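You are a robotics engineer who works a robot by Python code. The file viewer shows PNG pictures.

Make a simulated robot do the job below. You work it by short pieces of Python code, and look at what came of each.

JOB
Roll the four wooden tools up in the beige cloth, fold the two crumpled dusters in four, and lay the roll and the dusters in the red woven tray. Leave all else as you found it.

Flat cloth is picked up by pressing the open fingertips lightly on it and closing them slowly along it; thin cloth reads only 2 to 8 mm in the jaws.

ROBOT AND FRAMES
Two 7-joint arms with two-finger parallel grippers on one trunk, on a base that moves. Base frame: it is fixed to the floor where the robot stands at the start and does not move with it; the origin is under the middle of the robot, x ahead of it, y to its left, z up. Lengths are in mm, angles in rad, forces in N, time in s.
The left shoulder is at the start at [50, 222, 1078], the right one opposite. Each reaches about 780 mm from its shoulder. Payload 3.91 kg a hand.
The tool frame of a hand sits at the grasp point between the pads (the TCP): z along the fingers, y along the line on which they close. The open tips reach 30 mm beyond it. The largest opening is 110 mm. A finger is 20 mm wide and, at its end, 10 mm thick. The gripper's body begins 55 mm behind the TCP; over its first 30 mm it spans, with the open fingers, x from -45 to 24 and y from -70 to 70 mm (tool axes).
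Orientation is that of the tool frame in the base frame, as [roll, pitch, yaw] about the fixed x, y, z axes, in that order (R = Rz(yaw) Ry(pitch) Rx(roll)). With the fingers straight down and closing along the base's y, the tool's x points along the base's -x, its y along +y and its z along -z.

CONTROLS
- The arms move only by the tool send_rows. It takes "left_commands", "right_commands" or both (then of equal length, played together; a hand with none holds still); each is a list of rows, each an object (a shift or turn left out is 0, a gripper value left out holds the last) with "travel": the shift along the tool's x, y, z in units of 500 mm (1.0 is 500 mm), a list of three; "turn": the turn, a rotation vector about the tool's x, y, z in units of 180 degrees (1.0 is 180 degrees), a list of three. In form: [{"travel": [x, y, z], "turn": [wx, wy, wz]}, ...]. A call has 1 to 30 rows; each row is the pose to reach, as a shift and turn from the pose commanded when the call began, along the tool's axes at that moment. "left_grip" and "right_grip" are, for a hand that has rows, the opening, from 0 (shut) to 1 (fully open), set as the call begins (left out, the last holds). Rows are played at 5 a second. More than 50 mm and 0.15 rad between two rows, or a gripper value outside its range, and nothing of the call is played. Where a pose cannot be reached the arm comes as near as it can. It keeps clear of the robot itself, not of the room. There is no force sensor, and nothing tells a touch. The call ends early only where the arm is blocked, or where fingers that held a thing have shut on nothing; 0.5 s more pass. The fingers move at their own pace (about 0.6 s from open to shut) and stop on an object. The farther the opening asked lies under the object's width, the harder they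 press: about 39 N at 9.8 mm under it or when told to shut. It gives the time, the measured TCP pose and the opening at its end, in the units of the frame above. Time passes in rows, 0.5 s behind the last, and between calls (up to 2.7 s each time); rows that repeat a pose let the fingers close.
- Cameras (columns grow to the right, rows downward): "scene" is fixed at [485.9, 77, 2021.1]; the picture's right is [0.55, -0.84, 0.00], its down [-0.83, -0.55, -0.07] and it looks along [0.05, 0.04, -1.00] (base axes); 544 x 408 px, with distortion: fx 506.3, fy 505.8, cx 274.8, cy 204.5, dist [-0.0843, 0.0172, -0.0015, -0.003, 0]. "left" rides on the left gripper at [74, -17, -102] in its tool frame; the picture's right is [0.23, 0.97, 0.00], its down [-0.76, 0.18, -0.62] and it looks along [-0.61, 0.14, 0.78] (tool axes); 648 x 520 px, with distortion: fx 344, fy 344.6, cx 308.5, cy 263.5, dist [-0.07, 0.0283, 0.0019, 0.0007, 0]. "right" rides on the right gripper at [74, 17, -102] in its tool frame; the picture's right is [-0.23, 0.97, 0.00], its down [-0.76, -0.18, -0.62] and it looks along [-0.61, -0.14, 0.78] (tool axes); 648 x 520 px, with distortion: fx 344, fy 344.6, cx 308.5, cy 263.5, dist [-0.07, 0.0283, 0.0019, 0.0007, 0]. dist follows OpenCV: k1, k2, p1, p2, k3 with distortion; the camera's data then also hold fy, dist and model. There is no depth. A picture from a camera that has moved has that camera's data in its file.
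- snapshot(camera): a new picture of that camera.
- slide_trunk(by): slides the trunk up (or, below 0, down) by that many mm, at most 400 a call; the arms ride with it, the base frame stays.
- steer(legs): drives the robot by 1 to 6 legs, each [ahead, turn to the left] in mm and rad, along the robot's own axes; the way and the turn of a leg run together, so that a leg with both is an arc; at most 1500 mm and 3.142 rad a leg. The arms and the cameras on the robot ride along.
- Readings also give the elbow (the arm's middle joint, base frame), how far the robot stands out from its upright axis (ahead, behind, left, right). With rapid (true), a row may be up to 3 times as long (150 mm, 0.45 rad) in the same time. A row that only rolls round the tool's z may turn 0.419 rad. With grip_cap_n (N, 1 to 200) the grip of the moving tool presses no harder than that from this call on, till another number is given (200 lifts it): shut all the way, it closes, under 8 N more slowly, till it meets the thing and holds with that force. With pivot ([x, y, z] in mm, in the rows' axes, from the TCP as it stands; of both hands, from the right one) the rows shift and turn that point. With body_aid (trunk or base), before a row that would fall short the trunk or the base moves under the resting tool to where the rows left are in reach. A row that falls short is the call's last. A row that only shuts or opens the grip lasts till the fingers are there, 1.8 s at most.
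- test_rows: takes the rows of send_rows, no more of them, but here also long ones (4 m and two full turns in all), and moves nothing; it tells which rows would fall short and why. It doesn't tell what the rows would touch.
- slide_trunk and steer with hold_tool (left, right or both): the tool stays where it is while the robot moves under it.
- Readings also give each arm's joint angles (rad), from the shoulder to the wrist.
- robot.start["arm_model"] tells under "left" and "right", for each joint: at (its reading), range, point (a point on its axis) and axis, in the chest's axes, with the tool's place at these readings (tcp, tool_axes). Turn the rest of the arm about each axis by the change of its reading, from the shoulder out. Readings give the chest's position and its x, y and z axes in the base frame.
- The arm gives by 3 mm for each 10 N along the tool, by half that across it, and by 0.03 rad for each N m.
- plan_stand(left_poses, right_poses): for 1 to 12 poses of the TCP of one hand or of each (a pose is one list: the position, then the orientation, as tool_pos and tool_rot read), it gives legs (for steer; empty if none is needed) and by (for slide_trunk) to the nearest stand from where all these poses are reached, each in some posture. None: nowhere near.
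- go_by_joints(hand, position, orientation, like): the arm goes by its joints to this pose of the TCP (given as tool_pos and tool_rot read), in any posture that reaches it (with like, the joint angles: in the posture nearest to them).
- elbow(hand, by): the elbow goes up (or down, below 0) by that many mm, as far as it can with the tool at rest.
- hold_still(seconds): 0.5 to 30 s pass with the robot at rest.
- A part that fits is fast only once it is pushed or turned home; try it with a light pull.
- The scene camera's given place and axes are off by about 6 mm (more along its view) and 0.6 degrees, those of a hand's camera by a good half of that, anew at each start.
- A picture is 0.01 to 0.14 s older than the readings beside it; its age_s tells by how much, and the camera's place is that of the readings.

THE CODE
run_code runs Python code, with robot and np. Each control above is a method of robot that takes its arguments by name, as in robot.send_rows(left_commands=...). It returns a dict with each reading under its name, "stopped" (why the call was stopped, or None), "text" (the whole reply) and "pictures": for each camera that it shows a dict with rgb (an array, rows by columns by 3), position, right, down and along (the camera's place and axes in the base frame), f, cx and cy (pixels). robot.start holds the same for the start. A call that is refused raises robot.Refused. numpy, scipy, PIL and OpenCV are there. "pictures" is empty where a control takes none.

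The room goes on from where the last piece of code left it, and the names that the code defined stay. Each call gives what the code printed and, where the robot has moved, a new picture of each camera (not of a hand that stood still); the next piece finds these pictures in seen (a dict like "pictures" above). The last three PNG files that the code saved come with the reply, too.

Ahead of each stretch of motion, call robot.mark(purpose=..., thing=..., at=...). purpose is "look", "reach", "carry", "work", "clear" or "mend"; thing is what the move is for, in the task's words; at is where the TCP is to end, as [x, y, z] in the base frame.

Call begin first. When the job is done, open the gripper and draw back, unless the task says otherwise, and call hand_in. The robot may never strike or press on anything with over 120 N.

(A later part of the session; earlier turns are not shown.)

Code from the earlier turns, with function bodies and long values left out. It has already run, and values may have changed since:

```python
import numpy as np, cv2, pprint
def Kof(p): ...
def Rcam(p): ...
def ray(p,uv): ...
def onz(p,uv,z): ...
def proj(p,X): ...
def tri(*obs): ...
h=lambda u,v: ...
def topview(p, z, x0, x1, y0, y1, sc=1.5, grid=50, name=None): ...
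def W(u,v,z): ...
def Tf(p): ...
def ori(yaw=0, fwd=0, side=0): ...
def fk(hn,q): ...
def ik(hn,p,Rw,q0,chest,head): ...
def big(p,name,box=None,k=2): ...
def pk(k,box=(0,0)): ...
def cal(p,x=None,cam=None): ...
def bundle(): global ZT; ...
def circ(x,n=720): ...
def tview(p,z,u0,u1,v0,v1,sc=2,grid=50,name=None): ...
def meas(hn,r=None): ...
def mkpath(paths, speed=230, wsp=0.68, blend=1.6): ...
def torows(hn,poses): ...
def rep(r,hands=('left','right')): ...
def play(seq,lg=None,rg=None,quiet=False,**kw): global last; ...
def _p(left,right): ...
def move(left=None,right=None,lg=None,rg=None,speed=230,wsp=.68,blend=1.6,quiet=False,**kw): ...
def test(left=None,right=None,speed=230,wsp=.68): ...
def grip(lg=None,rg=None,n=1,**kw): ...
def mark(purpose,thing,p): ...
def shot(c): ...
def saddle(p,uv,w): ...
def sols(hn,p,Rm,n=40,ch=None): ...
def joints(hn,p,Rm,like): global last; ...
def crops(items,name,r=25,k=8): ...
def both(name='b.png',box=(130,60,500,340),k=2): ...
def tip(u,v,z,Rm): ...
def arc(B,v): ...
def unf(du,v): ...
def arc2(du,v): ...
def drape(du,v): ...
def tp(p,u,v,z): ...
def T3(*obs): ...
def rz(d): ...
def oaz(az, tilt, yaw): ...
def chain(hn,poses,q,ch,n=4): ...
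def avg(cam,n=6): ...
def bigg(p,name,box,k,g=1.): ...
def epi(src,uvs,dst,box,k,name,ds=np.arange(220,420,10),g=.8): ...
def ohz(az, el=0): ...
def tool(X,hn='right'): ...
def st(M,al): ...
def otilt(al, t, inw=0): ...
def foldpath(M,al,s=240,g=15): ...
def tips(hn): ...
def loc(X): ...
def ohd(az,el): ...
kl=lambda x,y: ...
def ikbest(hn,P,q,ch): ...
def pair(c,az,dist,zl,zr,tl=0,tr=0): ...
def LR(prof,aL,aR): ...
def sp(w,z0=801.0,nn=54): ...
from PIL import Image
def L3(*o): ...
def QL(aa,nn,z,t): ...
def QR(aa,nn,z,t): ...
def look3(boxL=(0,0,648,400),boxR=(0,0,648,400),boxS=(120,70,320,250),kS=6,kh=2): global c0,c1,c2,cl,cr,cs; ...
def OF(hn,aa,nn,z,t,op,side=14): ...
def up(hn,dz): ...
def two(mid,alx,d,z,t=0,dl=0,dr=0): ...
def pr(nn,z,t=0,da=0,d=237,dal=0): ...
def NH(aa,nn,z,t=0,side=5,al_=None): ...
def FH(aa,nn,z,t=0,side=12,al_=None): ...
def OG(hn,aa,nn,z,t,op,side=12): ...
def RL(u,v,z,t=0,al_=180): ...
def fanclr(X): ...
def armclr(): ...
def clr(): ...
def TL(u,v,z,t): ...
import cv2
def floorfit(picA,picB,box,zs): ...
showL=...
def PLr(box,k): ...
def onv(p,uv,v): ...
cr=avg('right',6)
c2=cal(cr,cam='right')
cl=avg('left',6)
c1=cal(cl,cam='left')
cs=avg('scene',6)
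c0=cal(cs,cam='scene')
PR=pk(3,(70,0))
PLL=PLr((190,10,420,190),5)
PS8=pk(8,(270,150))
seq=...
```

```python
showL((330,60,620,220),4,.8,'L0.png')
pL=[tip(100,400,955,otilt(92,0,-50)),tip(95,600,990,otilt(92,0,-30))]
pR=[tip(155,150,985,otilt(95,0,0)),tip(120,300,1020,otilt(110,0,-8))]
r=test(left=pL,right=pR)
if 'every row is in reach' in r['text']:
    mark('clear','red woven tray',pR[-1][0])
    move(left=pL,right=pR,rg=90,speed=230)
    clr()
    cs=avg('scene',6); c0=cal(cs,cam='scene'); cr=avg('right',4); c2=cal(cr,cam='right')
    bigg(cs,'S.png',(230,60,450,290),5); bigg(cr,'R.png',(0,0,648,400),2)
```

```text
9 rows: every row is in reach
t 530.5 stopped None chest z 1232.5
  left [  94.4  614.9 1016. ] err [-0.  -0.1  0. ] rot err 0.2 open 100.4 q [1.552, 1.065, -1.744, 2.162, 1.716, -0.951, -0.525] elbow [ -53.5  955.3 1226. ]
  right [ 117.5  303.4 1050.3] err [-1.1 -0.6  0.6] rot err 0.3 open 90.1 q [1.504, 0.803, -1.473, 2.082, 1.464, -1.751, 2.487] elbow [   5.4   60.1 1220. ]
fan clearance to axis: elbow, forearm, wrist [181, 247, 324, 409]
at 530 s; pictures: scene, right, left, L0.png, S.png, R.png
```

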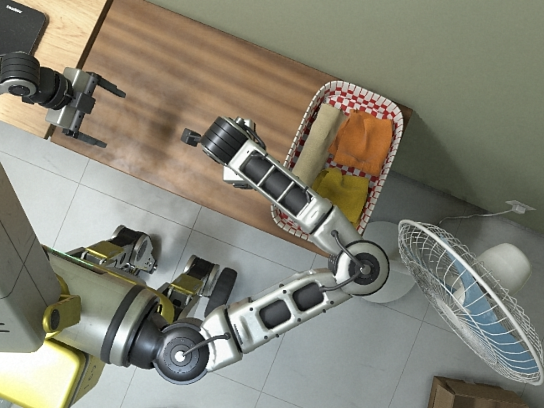

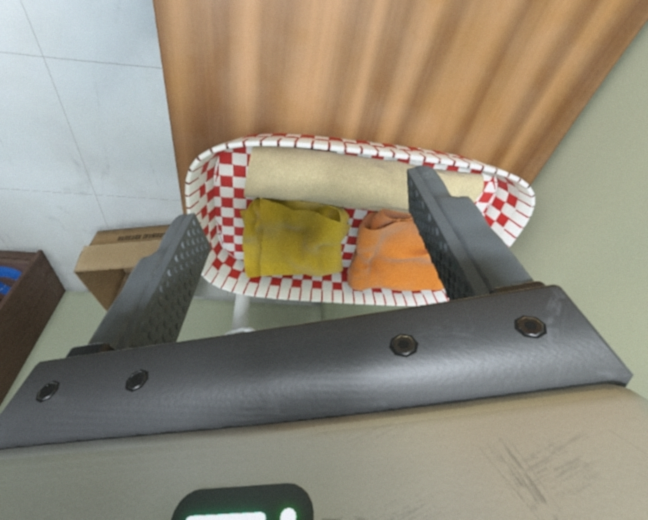

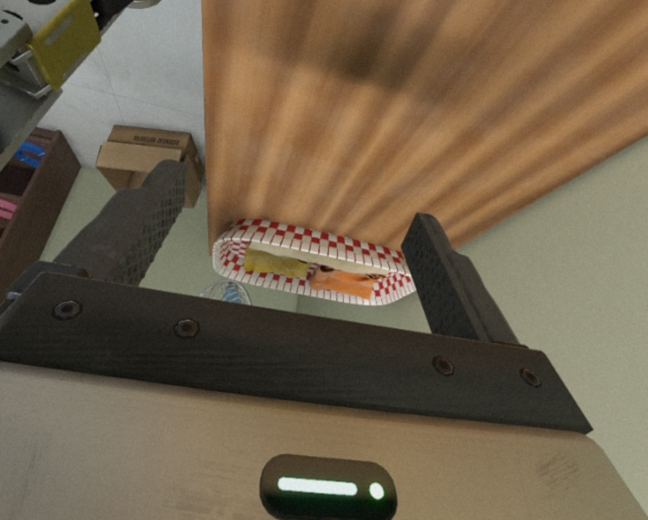

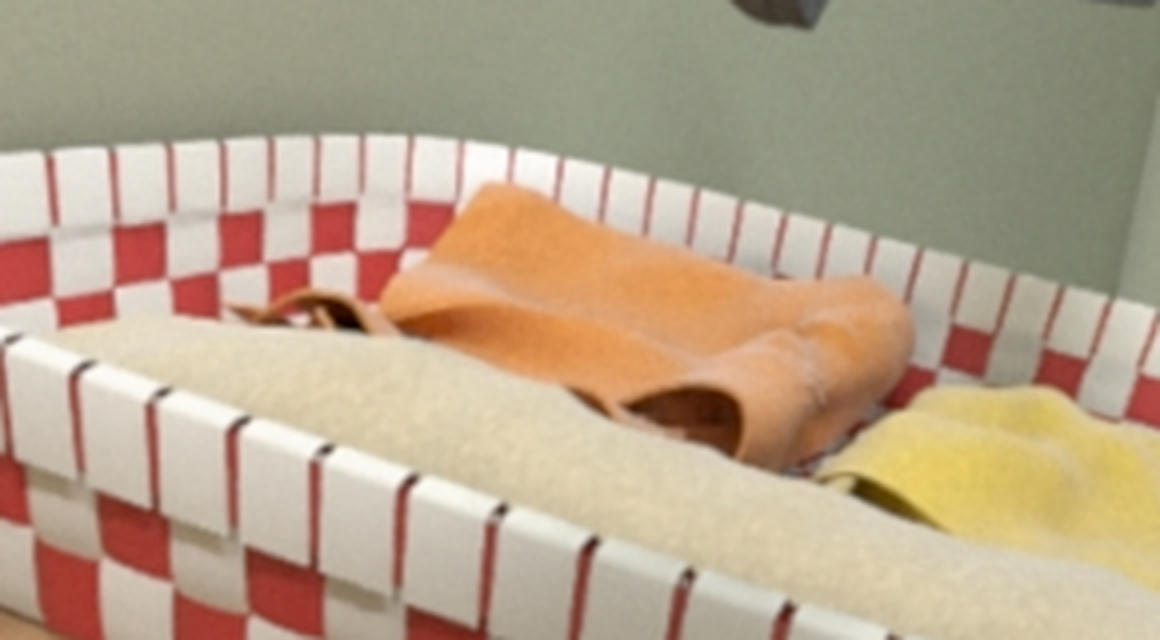

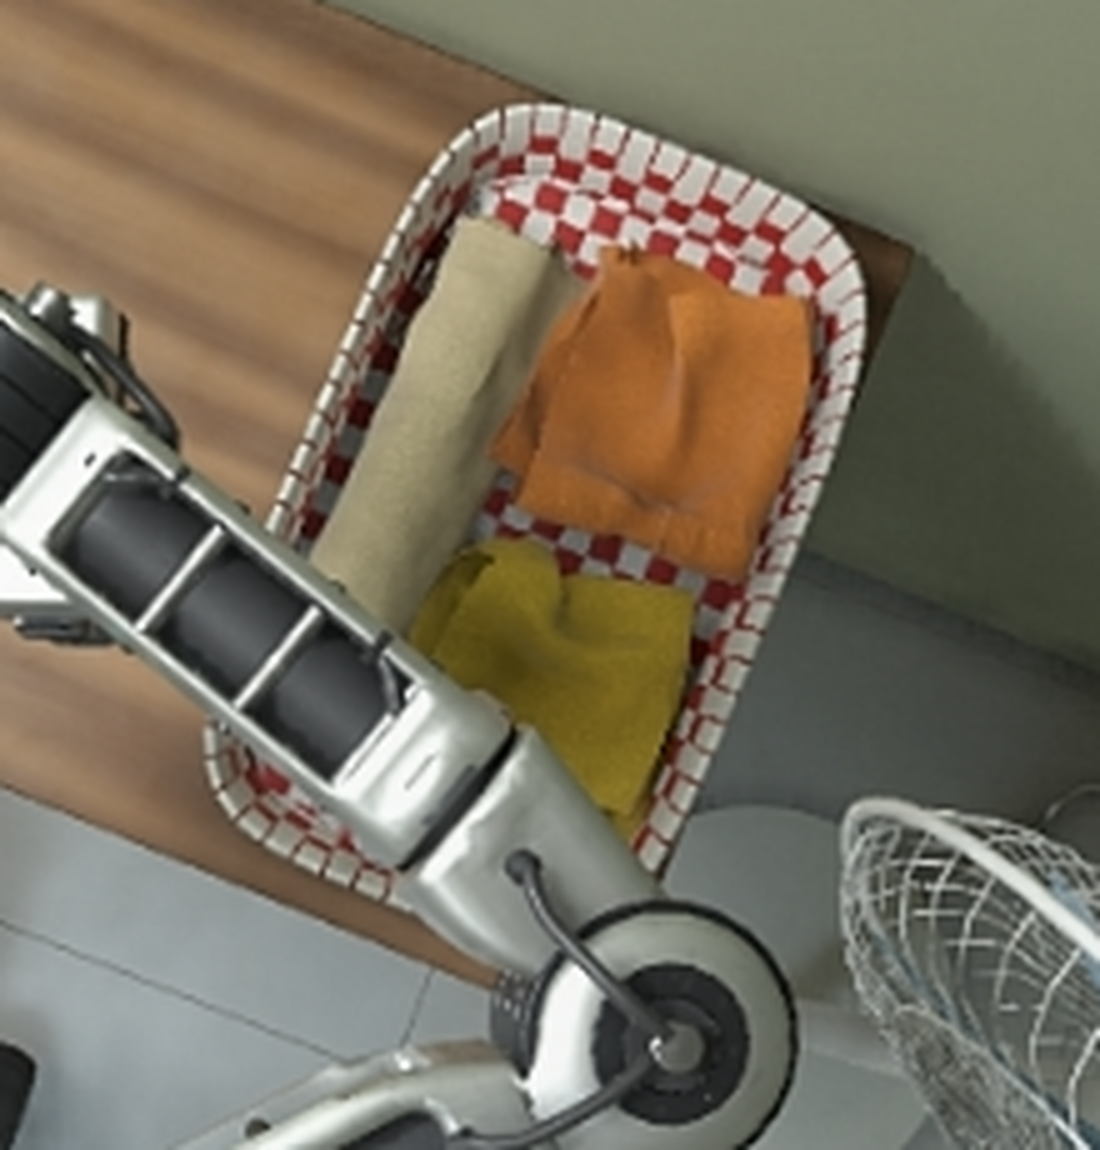

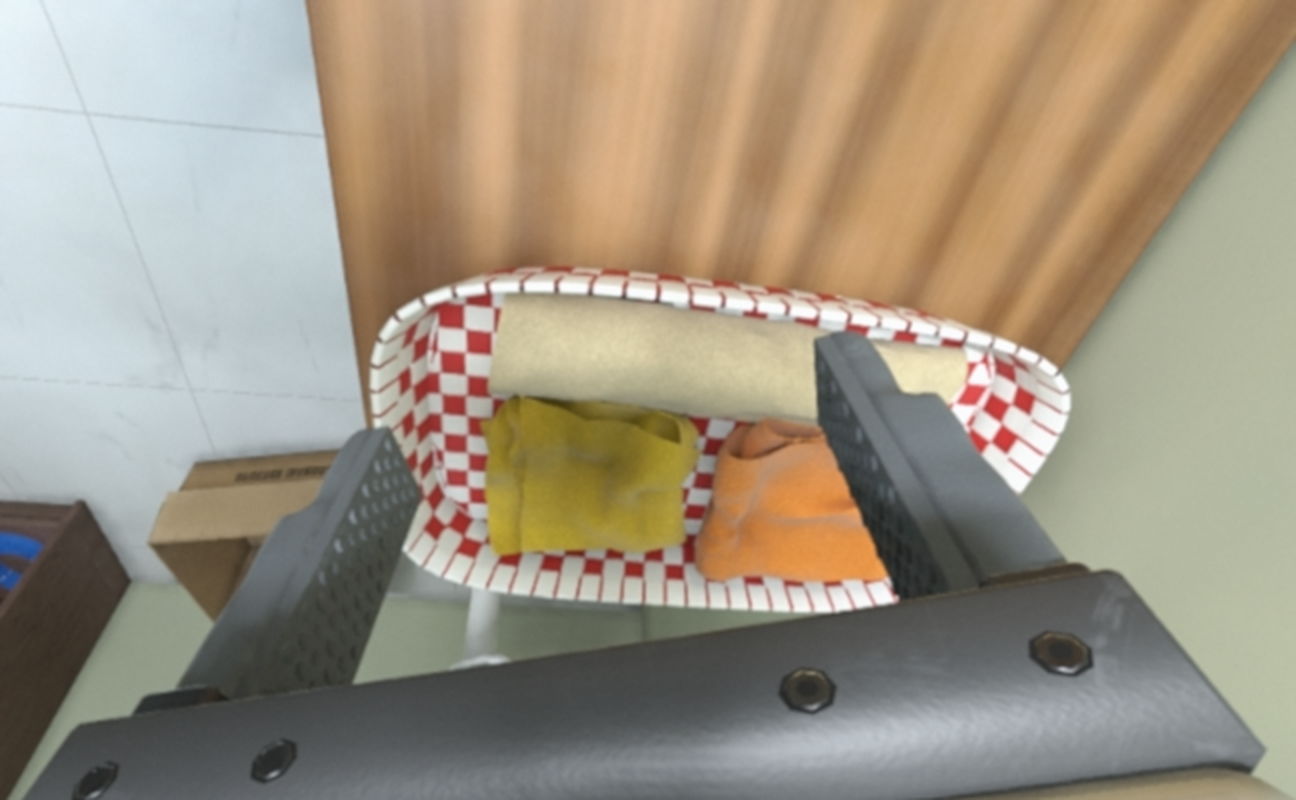

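```python
s0=robot.start['pictures']['scene']['rgb']
Image.fromarray(np.vstack([s0,cs['rgb'].astype(np.uint8)])).resize((544*2,408*4),Image.LANCZOS).save('C.png')
g0=cv2.cvtColor(s0,cv2.COLOR_RGB2GRAY).astype(np.float32); g1=cv2.cvtColor(cs['rgb'].astype(np.uint8),cv2.COLOR_RGB2GRAY).astype(np.float32)
for nm,(x0,y0,x1,y1) in dict(tray_far=(320,76,408,108),fan=(420,230,540,370),box=(425,368,520,402),scale=(4,4,55,45)).items():
    t=g0[y0:y1,x0:x1]; m=4; a=g1[max(y0-m,0):y1+m,max(x0-m,0):x1+m]
    rr=cv2.matchTemplate(a,t,cv2.TM_CCOEFF_NORMED); _,mx,_,loc=cv2.minMaxLoc(rr); print(nm,'shift px',loc[0]-m,loc[1]-m,round(mx,2))
```

```text
tray_far shift px 0 0 0.96
fan shift px 0 0 0.91
box shift px 0 0 0.98
scale shift px 0 0 1.0
at 530 s; pictures: C.png
```

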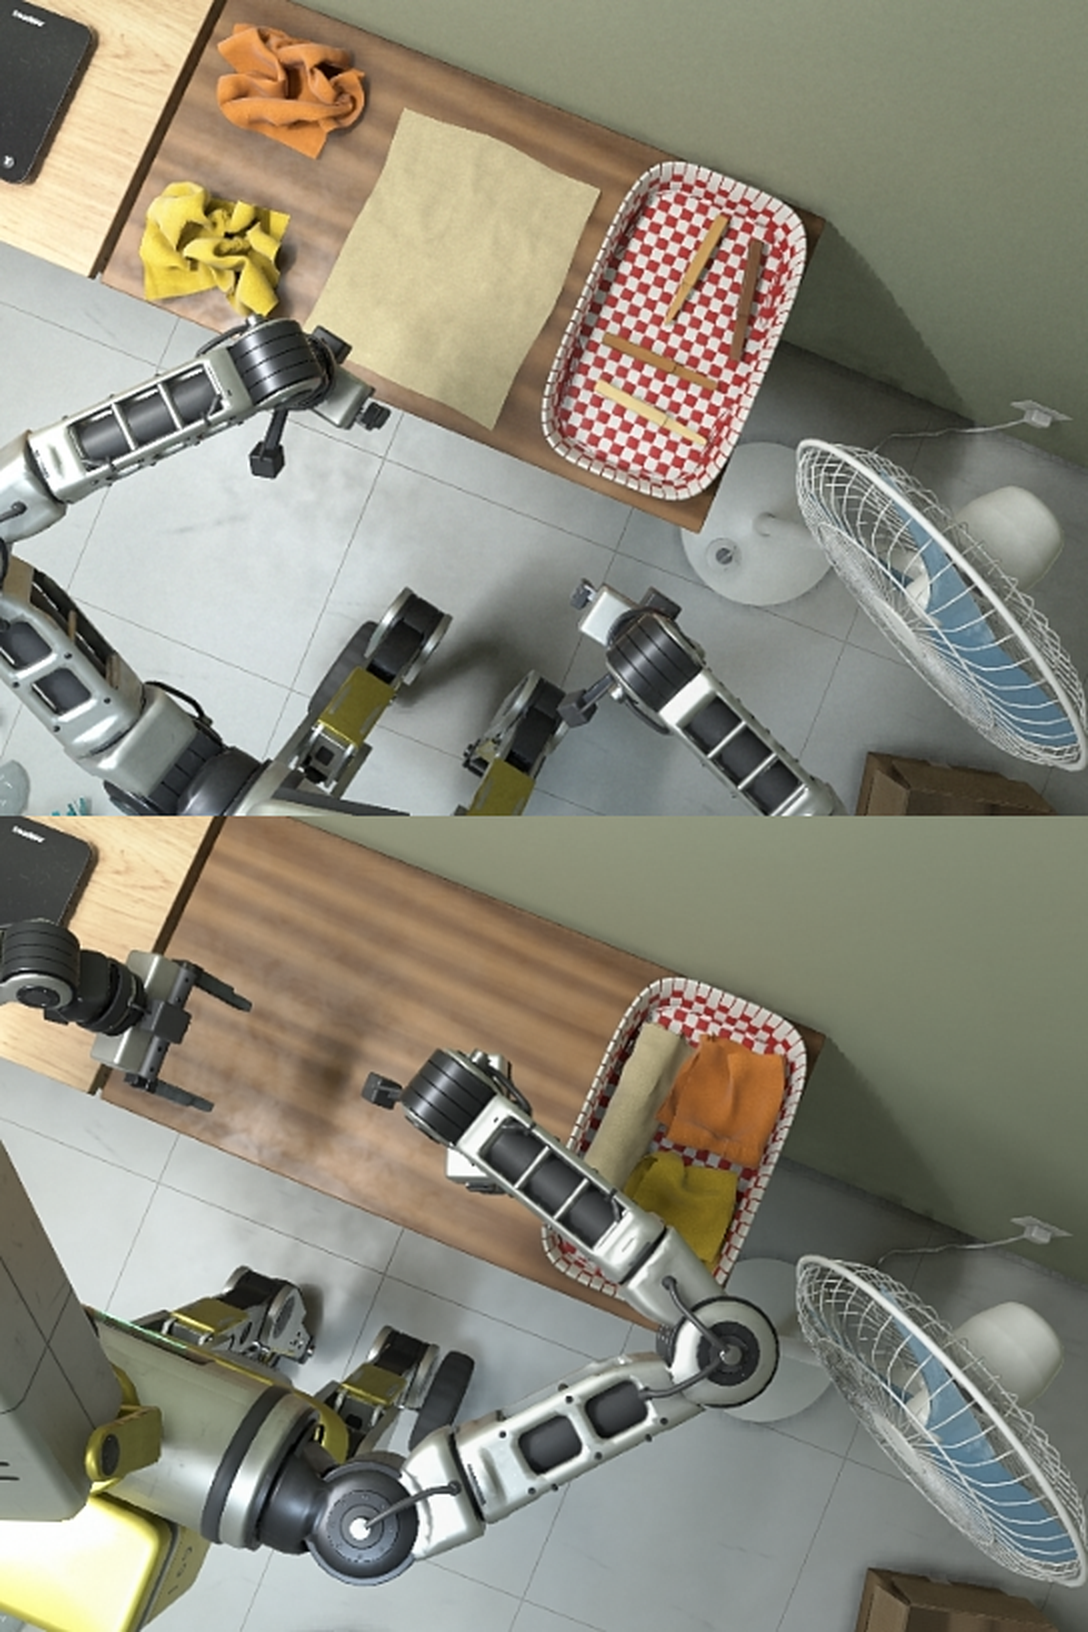

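Request:
hand_in()

```text
Handed in.
```

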